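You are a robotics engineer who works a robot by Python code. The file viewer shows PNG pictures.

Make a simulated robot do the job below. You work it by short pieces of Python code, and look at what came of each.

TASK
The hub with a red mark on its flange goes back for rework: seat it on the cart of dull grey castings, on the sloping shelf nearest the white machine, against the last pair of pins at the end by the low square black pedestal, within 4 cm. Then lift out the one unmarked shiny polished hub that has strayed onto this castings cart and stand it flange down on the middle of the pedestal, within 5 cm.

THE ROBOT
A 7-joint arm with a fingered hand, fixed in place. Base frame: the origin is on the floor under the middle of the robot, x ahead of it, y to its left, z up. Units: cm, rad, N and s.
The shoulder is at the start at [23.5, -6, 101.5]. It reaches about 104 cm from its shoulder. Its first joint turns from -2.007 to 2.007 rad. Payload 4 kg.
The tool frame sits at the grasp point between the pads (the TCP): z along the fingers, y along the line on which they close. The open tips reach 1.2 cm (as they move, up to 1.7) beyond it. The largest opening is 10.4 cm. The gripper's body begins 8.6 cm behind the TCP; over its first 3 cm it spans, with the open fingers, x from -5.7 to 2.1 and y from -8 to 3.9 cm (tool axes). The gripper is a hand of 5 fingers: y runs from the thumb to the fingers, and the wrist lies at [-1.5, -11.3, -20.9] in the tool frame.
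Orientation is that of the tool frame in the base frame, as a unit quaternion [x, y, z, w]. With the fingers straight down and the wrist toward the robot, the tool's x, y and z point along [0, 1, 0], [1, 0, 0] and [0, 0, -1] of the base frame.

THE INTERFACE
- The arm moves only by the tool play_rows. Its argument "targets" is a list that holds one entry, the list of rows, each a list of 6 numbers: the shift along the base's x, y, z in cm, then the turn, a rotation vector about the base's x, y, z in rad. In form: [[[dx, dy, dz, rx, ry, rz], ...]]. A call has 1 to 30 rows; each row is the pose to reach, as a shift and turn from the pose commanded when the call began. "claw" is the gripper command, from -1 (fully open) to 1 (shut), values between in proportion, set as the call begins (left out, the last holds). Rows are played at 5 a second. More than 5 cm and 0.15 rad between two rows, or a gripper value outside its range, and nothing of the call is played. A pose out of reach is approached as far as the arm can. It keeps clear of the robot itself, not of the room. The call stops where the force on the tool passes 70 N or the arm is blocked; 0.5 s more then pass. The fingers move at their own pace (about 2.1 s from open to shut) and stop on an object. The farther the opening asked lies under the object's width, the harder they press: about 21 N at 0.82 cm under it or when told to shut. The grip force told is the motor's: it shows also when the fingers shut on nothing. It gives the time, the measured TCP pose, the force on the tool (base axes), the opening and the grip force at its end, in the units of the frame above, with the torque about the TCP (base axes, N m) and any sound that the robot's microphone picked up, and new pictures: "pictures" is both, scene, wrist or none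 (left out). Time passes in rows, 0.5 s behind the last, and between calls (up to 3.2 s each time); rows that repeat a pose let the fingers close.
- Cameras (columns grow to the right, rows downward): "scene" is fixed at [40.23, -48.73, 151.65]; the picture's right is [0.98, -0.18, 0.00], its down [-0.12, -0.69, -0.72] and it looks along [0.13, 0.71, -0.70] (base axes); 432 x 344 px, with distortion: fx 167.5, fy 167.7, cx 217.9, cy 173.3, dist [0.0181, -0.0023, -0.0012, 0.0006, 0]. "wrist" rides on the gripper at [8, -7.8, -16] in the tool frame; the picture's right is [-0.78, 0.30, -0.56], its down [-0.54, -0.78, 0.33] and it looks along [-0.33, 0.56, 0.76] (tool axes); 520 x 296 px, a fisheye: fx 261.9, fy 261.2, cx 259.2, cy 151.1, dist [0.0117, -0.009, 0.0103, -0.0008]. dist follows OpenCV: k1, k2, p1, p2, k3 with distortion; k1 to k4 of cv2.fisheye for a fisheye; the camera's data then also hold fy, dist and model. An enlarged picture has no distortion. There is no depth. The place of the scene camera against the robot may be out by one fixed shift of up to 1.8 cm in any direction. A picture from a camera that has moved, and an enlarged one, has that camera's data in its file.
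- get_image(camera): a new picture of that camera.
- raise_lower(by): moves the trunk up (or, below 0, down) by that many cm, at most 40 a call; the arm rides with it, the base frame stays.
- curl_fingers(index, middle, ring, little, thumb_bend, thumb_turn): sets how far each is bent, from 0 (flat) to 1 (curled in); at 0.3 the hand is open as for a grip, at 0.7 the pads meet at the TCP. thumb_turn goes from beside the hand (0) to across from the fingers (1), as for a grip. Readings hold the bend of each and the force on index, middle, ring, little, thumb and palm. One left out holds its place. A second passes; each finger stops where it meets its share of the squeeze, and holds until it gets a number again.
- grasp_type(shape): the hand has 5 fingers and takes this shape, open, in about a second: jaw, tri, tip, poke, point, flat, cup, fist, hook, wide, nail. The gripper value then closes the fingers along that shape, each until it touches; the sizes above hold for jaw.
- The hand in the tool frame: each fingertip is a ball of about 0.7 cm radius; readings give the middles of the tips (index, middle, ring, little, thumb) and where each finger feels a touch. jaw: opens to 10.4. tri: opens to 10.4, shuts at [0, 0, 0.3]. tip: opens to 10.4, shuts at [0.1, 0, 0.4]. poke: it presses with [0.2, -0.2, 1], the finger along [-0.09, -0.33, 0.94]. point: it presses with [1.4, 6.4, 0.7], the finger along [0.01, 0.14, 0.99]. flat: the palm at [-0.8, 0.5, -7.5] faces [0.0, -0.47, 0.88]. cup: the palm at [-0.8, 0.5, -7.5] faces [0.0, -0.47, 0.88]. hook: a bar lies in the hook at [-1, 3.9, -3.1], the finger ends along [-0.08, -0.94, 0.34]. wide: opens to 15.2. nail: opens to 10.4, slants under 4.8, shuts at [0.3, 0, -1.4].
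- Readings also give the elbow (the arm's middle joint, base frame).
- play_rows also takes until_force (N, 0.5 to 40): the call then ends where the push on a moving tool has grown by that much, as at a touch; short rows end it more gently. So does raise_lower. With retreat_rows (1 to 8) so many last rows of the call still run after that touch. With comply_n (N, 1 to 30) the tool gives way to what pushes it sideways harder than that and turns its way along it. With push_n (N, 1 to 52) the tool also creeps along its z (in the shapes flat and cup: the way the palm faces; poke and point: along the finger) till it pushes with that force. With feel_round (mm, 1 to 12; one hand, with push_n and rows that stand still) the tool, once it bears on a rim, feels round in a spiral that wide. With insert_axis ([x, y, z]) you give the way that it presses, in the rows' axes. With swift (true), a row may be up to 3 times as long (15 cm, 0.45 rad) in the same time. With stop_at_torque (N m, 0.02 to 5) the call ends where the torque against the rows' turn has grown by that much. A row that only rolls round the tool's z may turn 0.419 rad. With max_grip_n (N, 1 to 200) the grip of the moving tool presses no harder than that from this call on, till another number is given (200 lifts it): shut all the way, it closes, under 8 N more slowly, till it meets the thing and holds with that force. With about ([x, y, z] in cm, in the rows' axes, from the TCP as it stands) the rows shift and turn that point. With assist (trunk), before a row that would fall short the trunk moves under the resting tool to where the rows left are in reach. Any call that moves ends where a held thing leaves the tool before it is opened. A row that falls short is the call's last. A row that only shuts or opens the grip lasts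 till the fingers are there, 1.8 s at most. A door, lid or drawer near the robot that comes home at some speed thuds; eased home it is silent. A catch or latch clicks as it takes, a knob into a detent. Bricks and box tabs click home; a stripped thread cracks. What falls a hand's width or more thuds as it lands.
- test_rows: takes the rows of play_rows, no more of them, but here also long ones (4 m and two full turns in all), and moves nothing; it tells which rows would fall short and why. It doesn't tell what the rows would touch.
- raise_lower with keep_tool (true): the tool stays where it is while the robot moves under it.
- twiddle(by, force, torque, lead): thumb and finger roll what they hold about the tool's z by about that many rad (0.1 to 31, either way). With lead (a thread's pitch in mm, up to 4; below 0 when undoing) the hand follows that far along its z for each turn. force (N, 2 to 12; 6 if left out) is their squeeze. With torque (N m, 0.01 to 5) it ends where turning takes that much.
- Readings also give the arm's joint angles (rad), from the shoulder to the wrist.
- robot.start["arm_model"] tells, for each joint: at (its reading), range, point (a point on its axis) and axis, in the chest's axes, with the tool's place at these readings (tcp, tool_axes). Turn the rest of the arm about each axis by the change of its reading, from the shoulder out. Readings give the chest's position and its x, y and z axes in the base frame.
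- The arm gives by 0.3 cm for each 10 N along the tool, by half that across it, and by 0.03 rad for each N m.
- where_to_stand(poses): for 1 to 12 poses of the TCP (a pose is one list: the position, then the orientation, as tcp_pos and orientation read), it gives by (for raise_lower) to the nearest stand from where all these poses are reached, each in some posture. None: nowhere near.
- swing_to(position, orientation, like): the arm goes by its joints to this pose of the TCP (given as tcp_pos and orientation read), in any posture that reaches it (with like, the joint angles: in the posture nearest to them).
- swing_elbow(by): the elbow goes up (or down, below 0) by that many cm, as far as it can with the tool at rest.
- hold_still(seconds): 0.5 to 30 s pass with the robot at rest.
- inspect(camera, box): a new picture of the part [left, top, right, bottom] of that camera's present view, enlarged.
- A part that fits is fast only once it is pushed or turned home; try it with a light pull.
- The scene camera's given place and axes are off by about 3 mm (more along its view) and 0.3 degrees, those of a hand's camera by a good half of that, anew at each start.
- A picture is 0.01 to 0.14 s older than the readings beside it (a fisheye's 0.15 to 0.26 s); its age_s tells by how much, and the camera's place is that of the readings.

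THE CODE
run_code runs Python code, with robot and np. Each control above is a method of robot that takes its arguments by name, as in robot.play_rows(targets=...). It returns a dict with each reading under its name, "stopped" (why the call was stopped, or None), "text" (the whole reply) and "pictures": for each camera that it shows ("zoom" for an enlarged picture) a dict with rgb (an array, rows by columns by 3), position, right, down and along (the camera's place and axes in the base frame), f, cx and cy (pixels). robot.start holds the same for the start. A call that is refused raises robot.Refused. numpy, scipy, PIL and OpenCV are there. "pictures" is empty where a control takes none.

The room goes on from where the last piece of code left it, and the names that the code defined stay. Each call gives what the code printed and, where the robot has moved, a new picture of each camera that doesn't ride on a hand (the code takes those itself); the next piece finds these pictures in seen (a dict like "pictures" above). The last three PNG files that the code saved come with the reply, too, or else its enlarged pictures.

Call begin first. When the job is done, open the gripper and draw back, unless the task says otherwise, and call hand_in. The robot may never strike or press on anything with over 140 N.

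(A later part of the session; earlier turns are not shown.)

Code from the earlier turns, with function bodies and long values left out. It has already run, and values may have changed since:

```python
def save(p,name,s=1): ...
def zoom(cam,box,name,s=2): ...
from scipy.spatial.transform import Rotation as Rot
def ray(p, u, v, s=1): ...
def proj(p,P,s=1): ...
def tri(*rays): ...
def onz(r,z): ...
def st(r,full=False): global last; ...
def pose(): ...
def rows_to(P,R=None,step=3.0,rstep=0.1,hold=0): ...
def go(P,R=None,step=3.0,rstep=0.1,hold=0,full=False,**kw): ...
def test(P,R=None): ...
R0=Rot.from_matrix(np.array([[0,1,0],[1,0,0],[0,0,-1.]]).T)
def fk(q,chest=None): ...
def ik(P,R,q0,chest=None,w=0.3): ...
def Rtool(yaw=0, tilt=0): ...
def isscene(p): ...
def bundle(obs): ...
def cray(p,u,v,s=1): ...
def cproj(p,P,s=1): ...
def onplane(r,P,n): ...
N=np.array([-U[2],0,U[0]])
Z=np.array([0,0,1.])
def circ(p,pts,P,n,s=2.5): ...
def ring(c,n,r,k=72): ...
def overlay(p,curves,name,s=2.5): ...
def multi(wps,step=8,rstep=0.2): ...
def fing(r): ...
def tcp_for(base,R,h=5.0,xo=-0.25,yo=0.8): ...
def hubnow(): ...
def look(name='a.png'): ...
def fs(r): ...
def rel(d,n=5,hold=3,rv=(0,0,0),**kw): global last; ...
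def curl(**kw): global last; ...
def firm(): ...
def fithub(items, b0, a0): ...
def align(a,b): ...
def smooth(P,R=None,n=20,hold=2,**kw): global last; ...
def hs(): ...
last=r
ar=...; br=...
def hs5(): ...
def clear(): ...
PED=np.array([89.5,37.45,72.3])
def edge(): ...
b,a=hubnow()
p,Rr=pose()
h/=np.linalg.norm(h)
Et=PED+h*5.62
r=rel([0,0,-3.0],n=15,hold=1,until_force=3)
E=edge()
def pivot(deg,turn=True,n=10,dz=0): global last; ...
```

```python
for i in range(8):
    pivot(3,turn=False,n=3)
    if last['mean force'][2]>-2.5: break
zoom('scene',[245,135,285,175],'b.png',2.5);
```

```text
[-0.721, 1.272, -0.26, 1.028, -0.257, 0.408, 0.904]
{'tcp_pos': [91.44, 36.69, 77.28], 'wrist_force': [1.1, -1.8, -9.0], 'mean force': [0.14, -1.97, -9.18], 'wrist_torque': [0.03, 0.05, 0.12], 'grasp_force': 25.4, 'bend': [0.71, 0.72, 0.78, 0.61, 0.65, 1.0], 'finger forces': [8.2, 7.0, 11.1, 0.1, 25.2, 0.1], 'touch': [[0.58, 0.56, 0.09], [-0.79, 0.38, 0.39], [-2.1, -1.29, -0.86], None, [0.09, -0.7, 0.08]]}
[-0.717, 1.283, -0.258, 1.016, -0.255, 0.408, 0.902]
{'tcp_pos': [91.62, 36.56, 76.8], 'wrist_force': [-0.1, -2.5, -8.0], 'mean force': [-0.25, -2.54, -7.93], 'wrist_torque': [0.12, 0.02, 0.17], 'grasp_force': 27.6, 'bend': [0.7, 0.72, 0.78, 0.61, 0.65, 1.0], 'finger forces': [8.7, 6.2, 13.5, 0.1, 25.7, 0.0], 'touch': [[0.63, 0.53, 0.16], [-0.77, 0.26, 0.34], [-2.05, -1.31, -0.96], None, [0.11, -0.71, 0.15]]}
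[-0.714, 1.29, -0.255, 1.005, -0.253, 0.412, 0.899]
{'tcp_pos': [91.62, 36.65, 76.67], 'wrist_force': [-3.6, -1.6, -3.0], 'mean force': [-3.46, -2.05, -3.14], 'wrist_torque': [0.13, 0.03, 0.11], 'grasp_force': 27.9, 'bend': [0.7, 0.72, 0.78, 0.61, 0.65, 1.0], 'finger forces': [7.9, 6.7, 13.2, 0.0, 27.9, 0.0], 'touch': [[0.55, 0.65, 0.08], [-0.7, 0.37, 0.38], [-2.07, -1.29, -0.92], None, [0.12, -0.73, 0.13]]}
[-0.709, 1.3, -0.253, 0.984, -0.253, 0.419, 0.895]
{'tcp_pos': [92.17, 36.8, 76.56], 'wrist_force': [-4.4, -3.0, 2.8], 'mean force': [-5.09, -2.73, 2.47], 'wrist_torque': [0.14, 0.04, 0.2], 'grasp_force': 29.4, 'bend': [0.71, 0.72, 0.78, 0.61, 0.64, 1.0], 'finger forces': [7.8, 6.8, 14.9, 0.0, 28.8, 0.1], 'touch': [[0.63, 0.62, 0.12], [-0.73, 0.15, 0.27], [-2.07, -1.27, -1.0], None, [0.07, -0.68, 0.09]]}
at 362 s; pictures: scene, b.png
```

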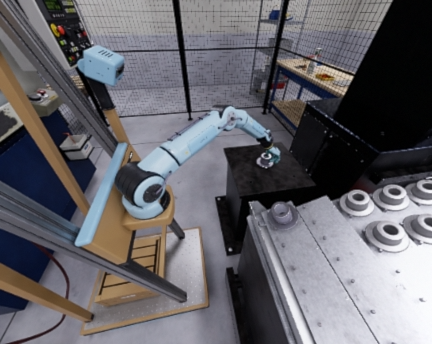

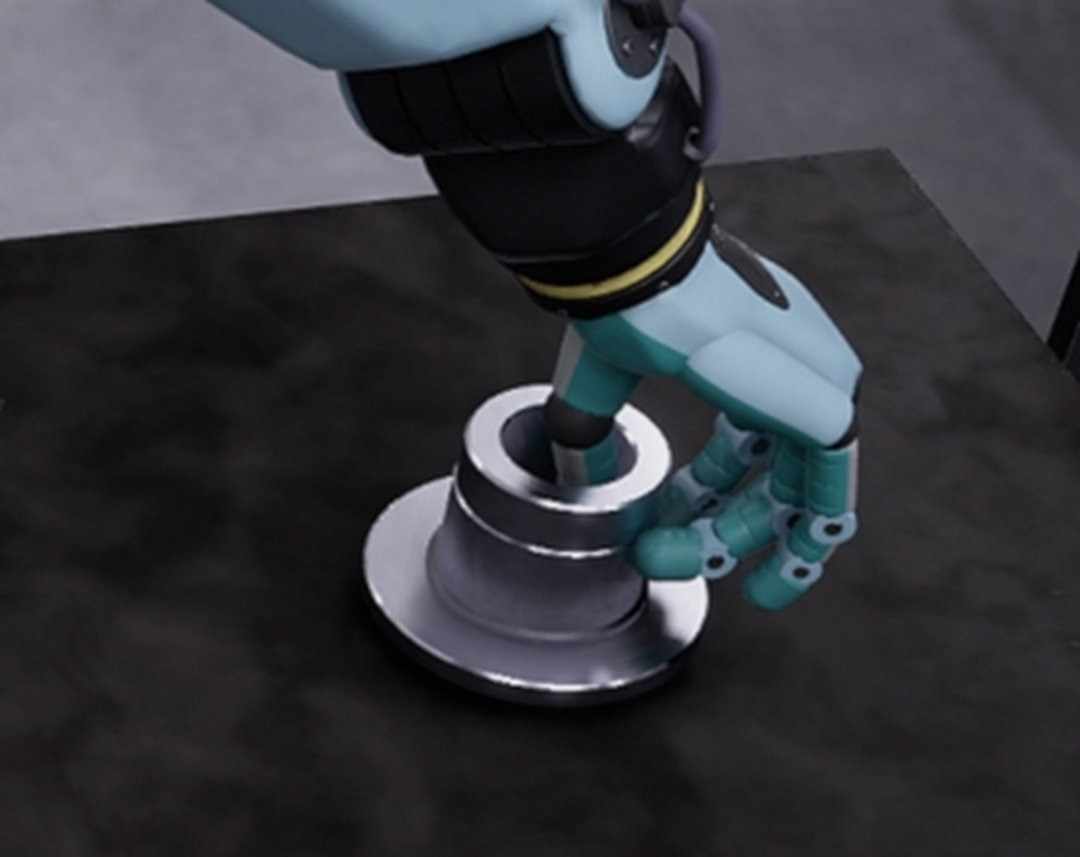

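```python
rel([-0.3,0,0.1],n=2,hold=1)
r=st(robot.play_rows(targets=[[[0,0,0,0,0,0]]*8],claw=0.5));fing(r)
rel([0,0,7],n=14,hold=1,until_force=4)
```

```text
{'tcp_pos': [91.99, 36.77, 76.63], 'wrist_force': [3.3, 0.2, 2.6], 'mean force': None, 'wrist_torque': [0.11, 0.06, 0.17], 'grasp_force': 28.5, 'bend': [0.7, 0.72, 0.78, 0.61, 0.64, 1.0], 'finger forces': [9.7, 8.6, 12.1, 0.0, 26.7, 0.0], 'touch': [[0.58, 0.59, 0.07], [-0.66, 0.16, 0.29], [-1.98, -1.24, -1.04], None, [0.09, -0.73, 0.12]]}
stopped: None | time_s: 365.5 | tcp_pos: [91.83, 36.69, 75.84] | orientation: [0.706, 0.707, -0.025, -0.024] | wrist_force: [0.3, -0.1, 0.1] | wrist_torque: [0.0, 0.01, 0.02] | grip_width: 2.74 | grasp_force: 0.1 | joint angles: [-0.726, 1.307, -0.278, 0.993, -0.253, 0.412, 0.922] | elbow: [53.76, 20.86, 118.71] 
{'tcp_pos': [91.83, 36.69, 75.84], 'mean force': [0.76, 0.07, 0.73], 'wrist_torque': [0.0, 0.01, 0.02], 'grip_width': 2.74, 'bend': [0.61, 0.61, 0.61, 0.59, 0.6, 1.0], 'finger forces': [0.0, 0.1, 0.1, 0.0, 0.1, 0.0], 'fingertips': [[0.53, 1.97, 0.31], [-1.03, 2.03, 0.39], [-2.78, 2.0, 0.0], [-4.29, 2.3, -1.17], [-0.02, -2.14, 0.26]], 'touch': None}
{'tcp_pos': [91.85, 36.82, 83.0], 'wrist_force': [-0.6, -0.6, -0.8], 'mean force': None, 'wrist_torque': [0.01, -0.02, -0.05], 'grasp_force': 0.1, 'bend': [0.61, 0.61, 0.61, 0.59, 0.6, 1.0], 'finger forces': [0.1, 0.0, 0.0, 0.1, 0.1, 0.0], 'touch': None}
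at 369 s; pictures: scene
```

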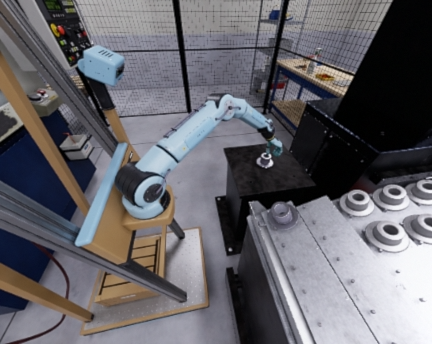

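```python
go([86,33,96],R0,step=2)
go([68,27,112],R0,step=3,claw=-1)
st(robot.hold_still(seconds=2))
wz=robot.get_image(camera='wrist')['pictures']['wrist']
overlay(wz,[ring(PED+Z*7.4,Z,3.3),ring(PED+Z*1.55,Z,5.62)],'a.png')
zp=zoom('scene',[215,135,325,215],'b.png',2.5)
zr=zoom('scene',[240,185,432,344],'c.png',2.5)
```

```text
stopped: None | time_s: 371.0 | tcp_pos: [85.89, 33.14, 96.08] | orientation: [0.707, 0.707, 0.003, 0.001] | wrist_force: [0.1, -0.1, -0.3] | wrist_torque: [-0.03, -0.01, -0.01] | grip_width: 2.74 | grasp_force: 0.1 | joint angles: [-0.859, 0.836, -0.387, 1.468, -0.29, 0.356, 0.916] | elbow: [45.09, 18.93, 137.13] 
stopped: None | time_s: 373.3 | tcp_pos: [68.21, 26.72, 111.9] | orientation: [0.706, 0.708, 0.0, 0.001] | wrist_force: [0.2, -0.6, -0.9] | wrist_torque: [0.04, 0.02, -0.02] | grip_width: 9.69 | grasp_force: 0.0 | joint angles: [-1.26, 0.288, -0.627, 1.955, -0.506, 0.489, 1.087] | elbow: [28.63, 7.67, 151.03] 
stopped: None | time_s: 375.4 | tcp_pos: [68.19, 26.67, 111.91] | orientation: [0.706, 0.708, -0.001, 0.0] | wrist_force: [-0.1, -0.5, 0.0] | wrist_torque: [0.01, -0.01, 0.01] | grip_width: 9.69 | grasp_force: 0.1 | joint angles: [-1.257, 0.286, -0.625, 1.955, -0.503, 0.49, 1.084] | elbow: [28.5, 7.92, 151.05]
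at 377 s; pictures: scene, a.png, b.png, c.png
```

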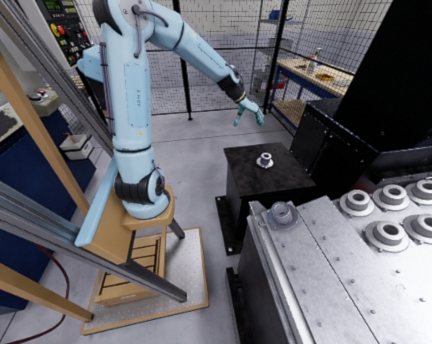

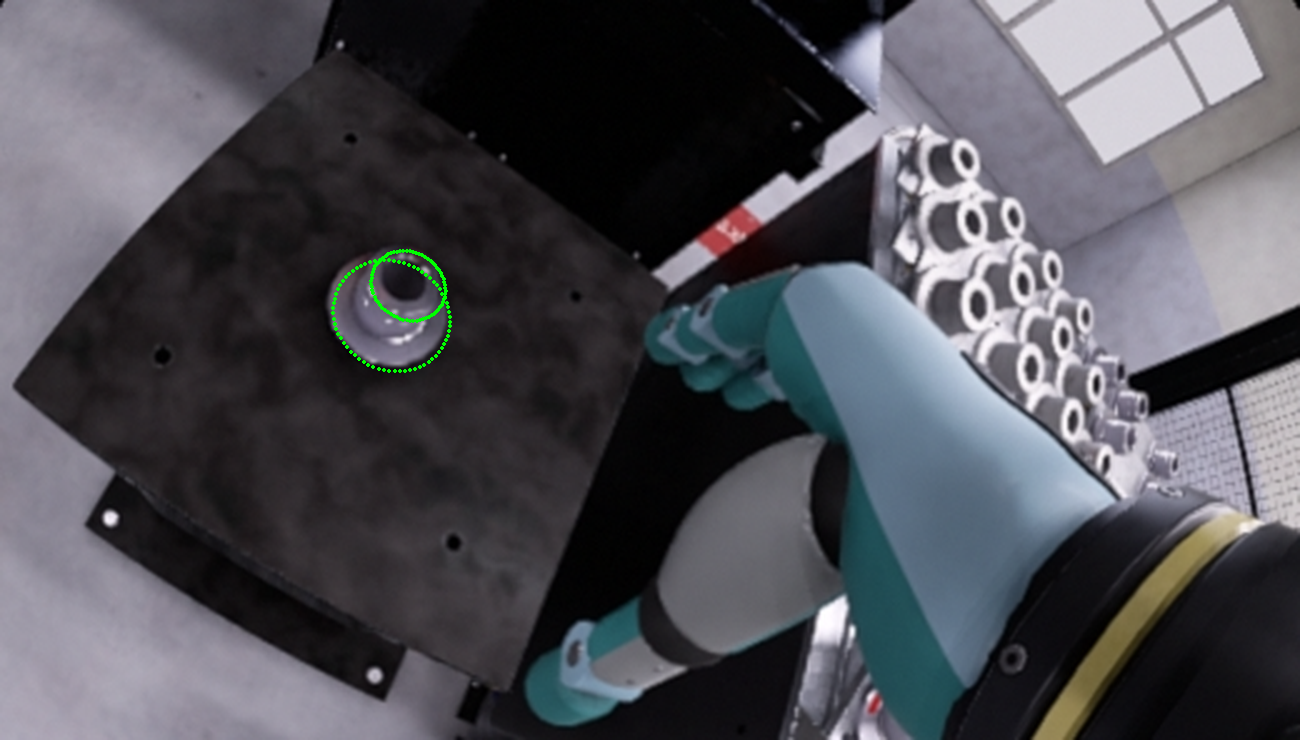

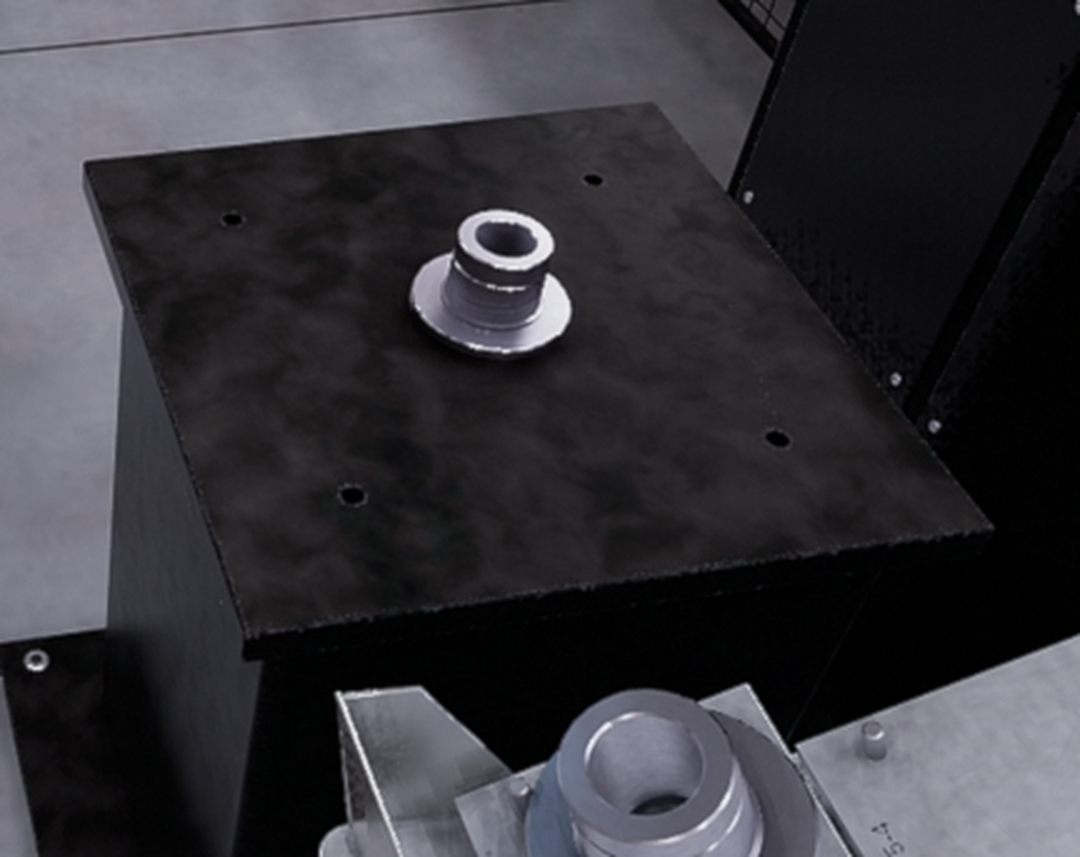

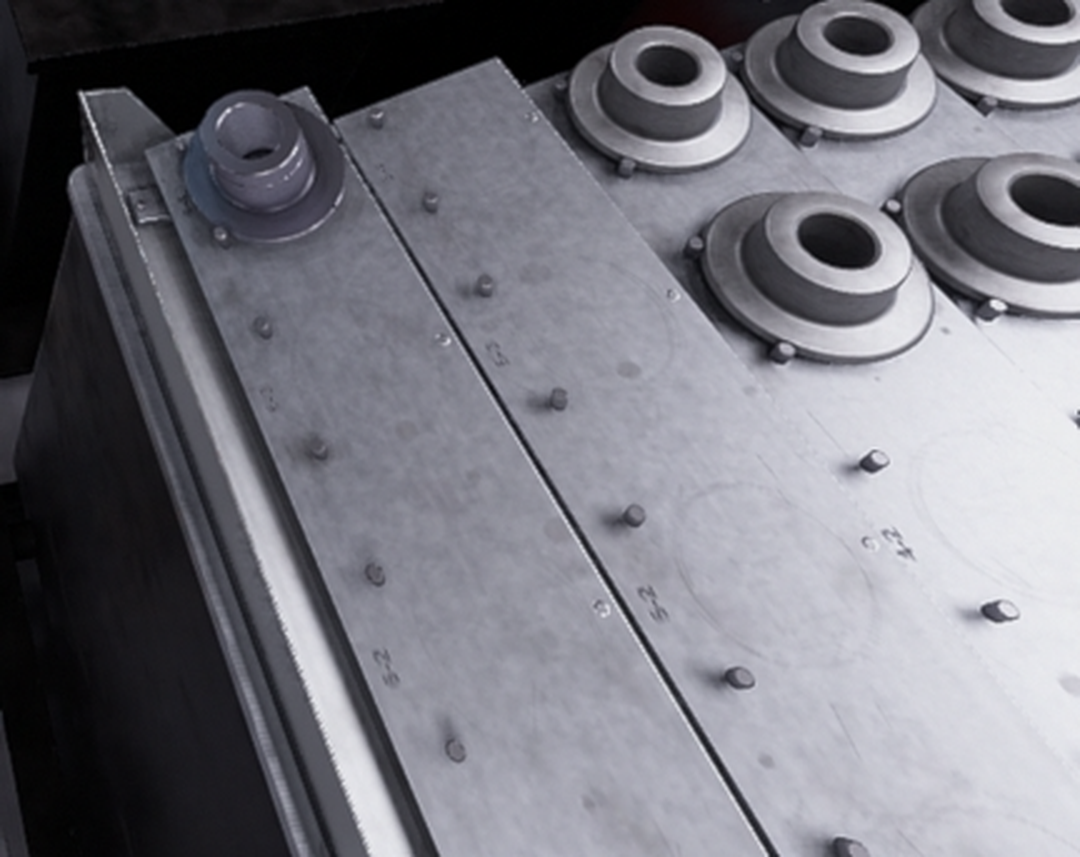

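```python
t=tri(cray(zp,505,240,2.5),cray(wz,404,281,2.5));print('hub top',t)
C=np.array([onz(cray(zp,u,v,2.5),72.3) for u,v in [(85,161),(654,102),(994,528),(244,637)]]);print(C,C.mean(0))
print('offset cm',np.linalg.norm(t[0][:2]-C.mean(0)[:2]))
print('red top',onplane(cray(zr,250,131,2.5),br+ar*7.4,N),'as seated',br+ar*7.4)
```

```text
hub top (array([89.75, 38.02, 79.35]), [0.02, 0.02])
[[ 64.64  61.99  72.3 ]
 [114.16  61.86  72.3 ]
 [114.27  12.52  72.3 ]
 [ 64.36  12.45  72.3 ]] [89.36 37.2  72.3 ]
offset cm 0.9040197884836223
red top [ 70.12 -15.26  98.17] as seated [ 70.12 -15.31  98.17]
at 377 s; pictures: none, as the robot has not moved
```

Request:
hand_in()

```text
Handed in.
```

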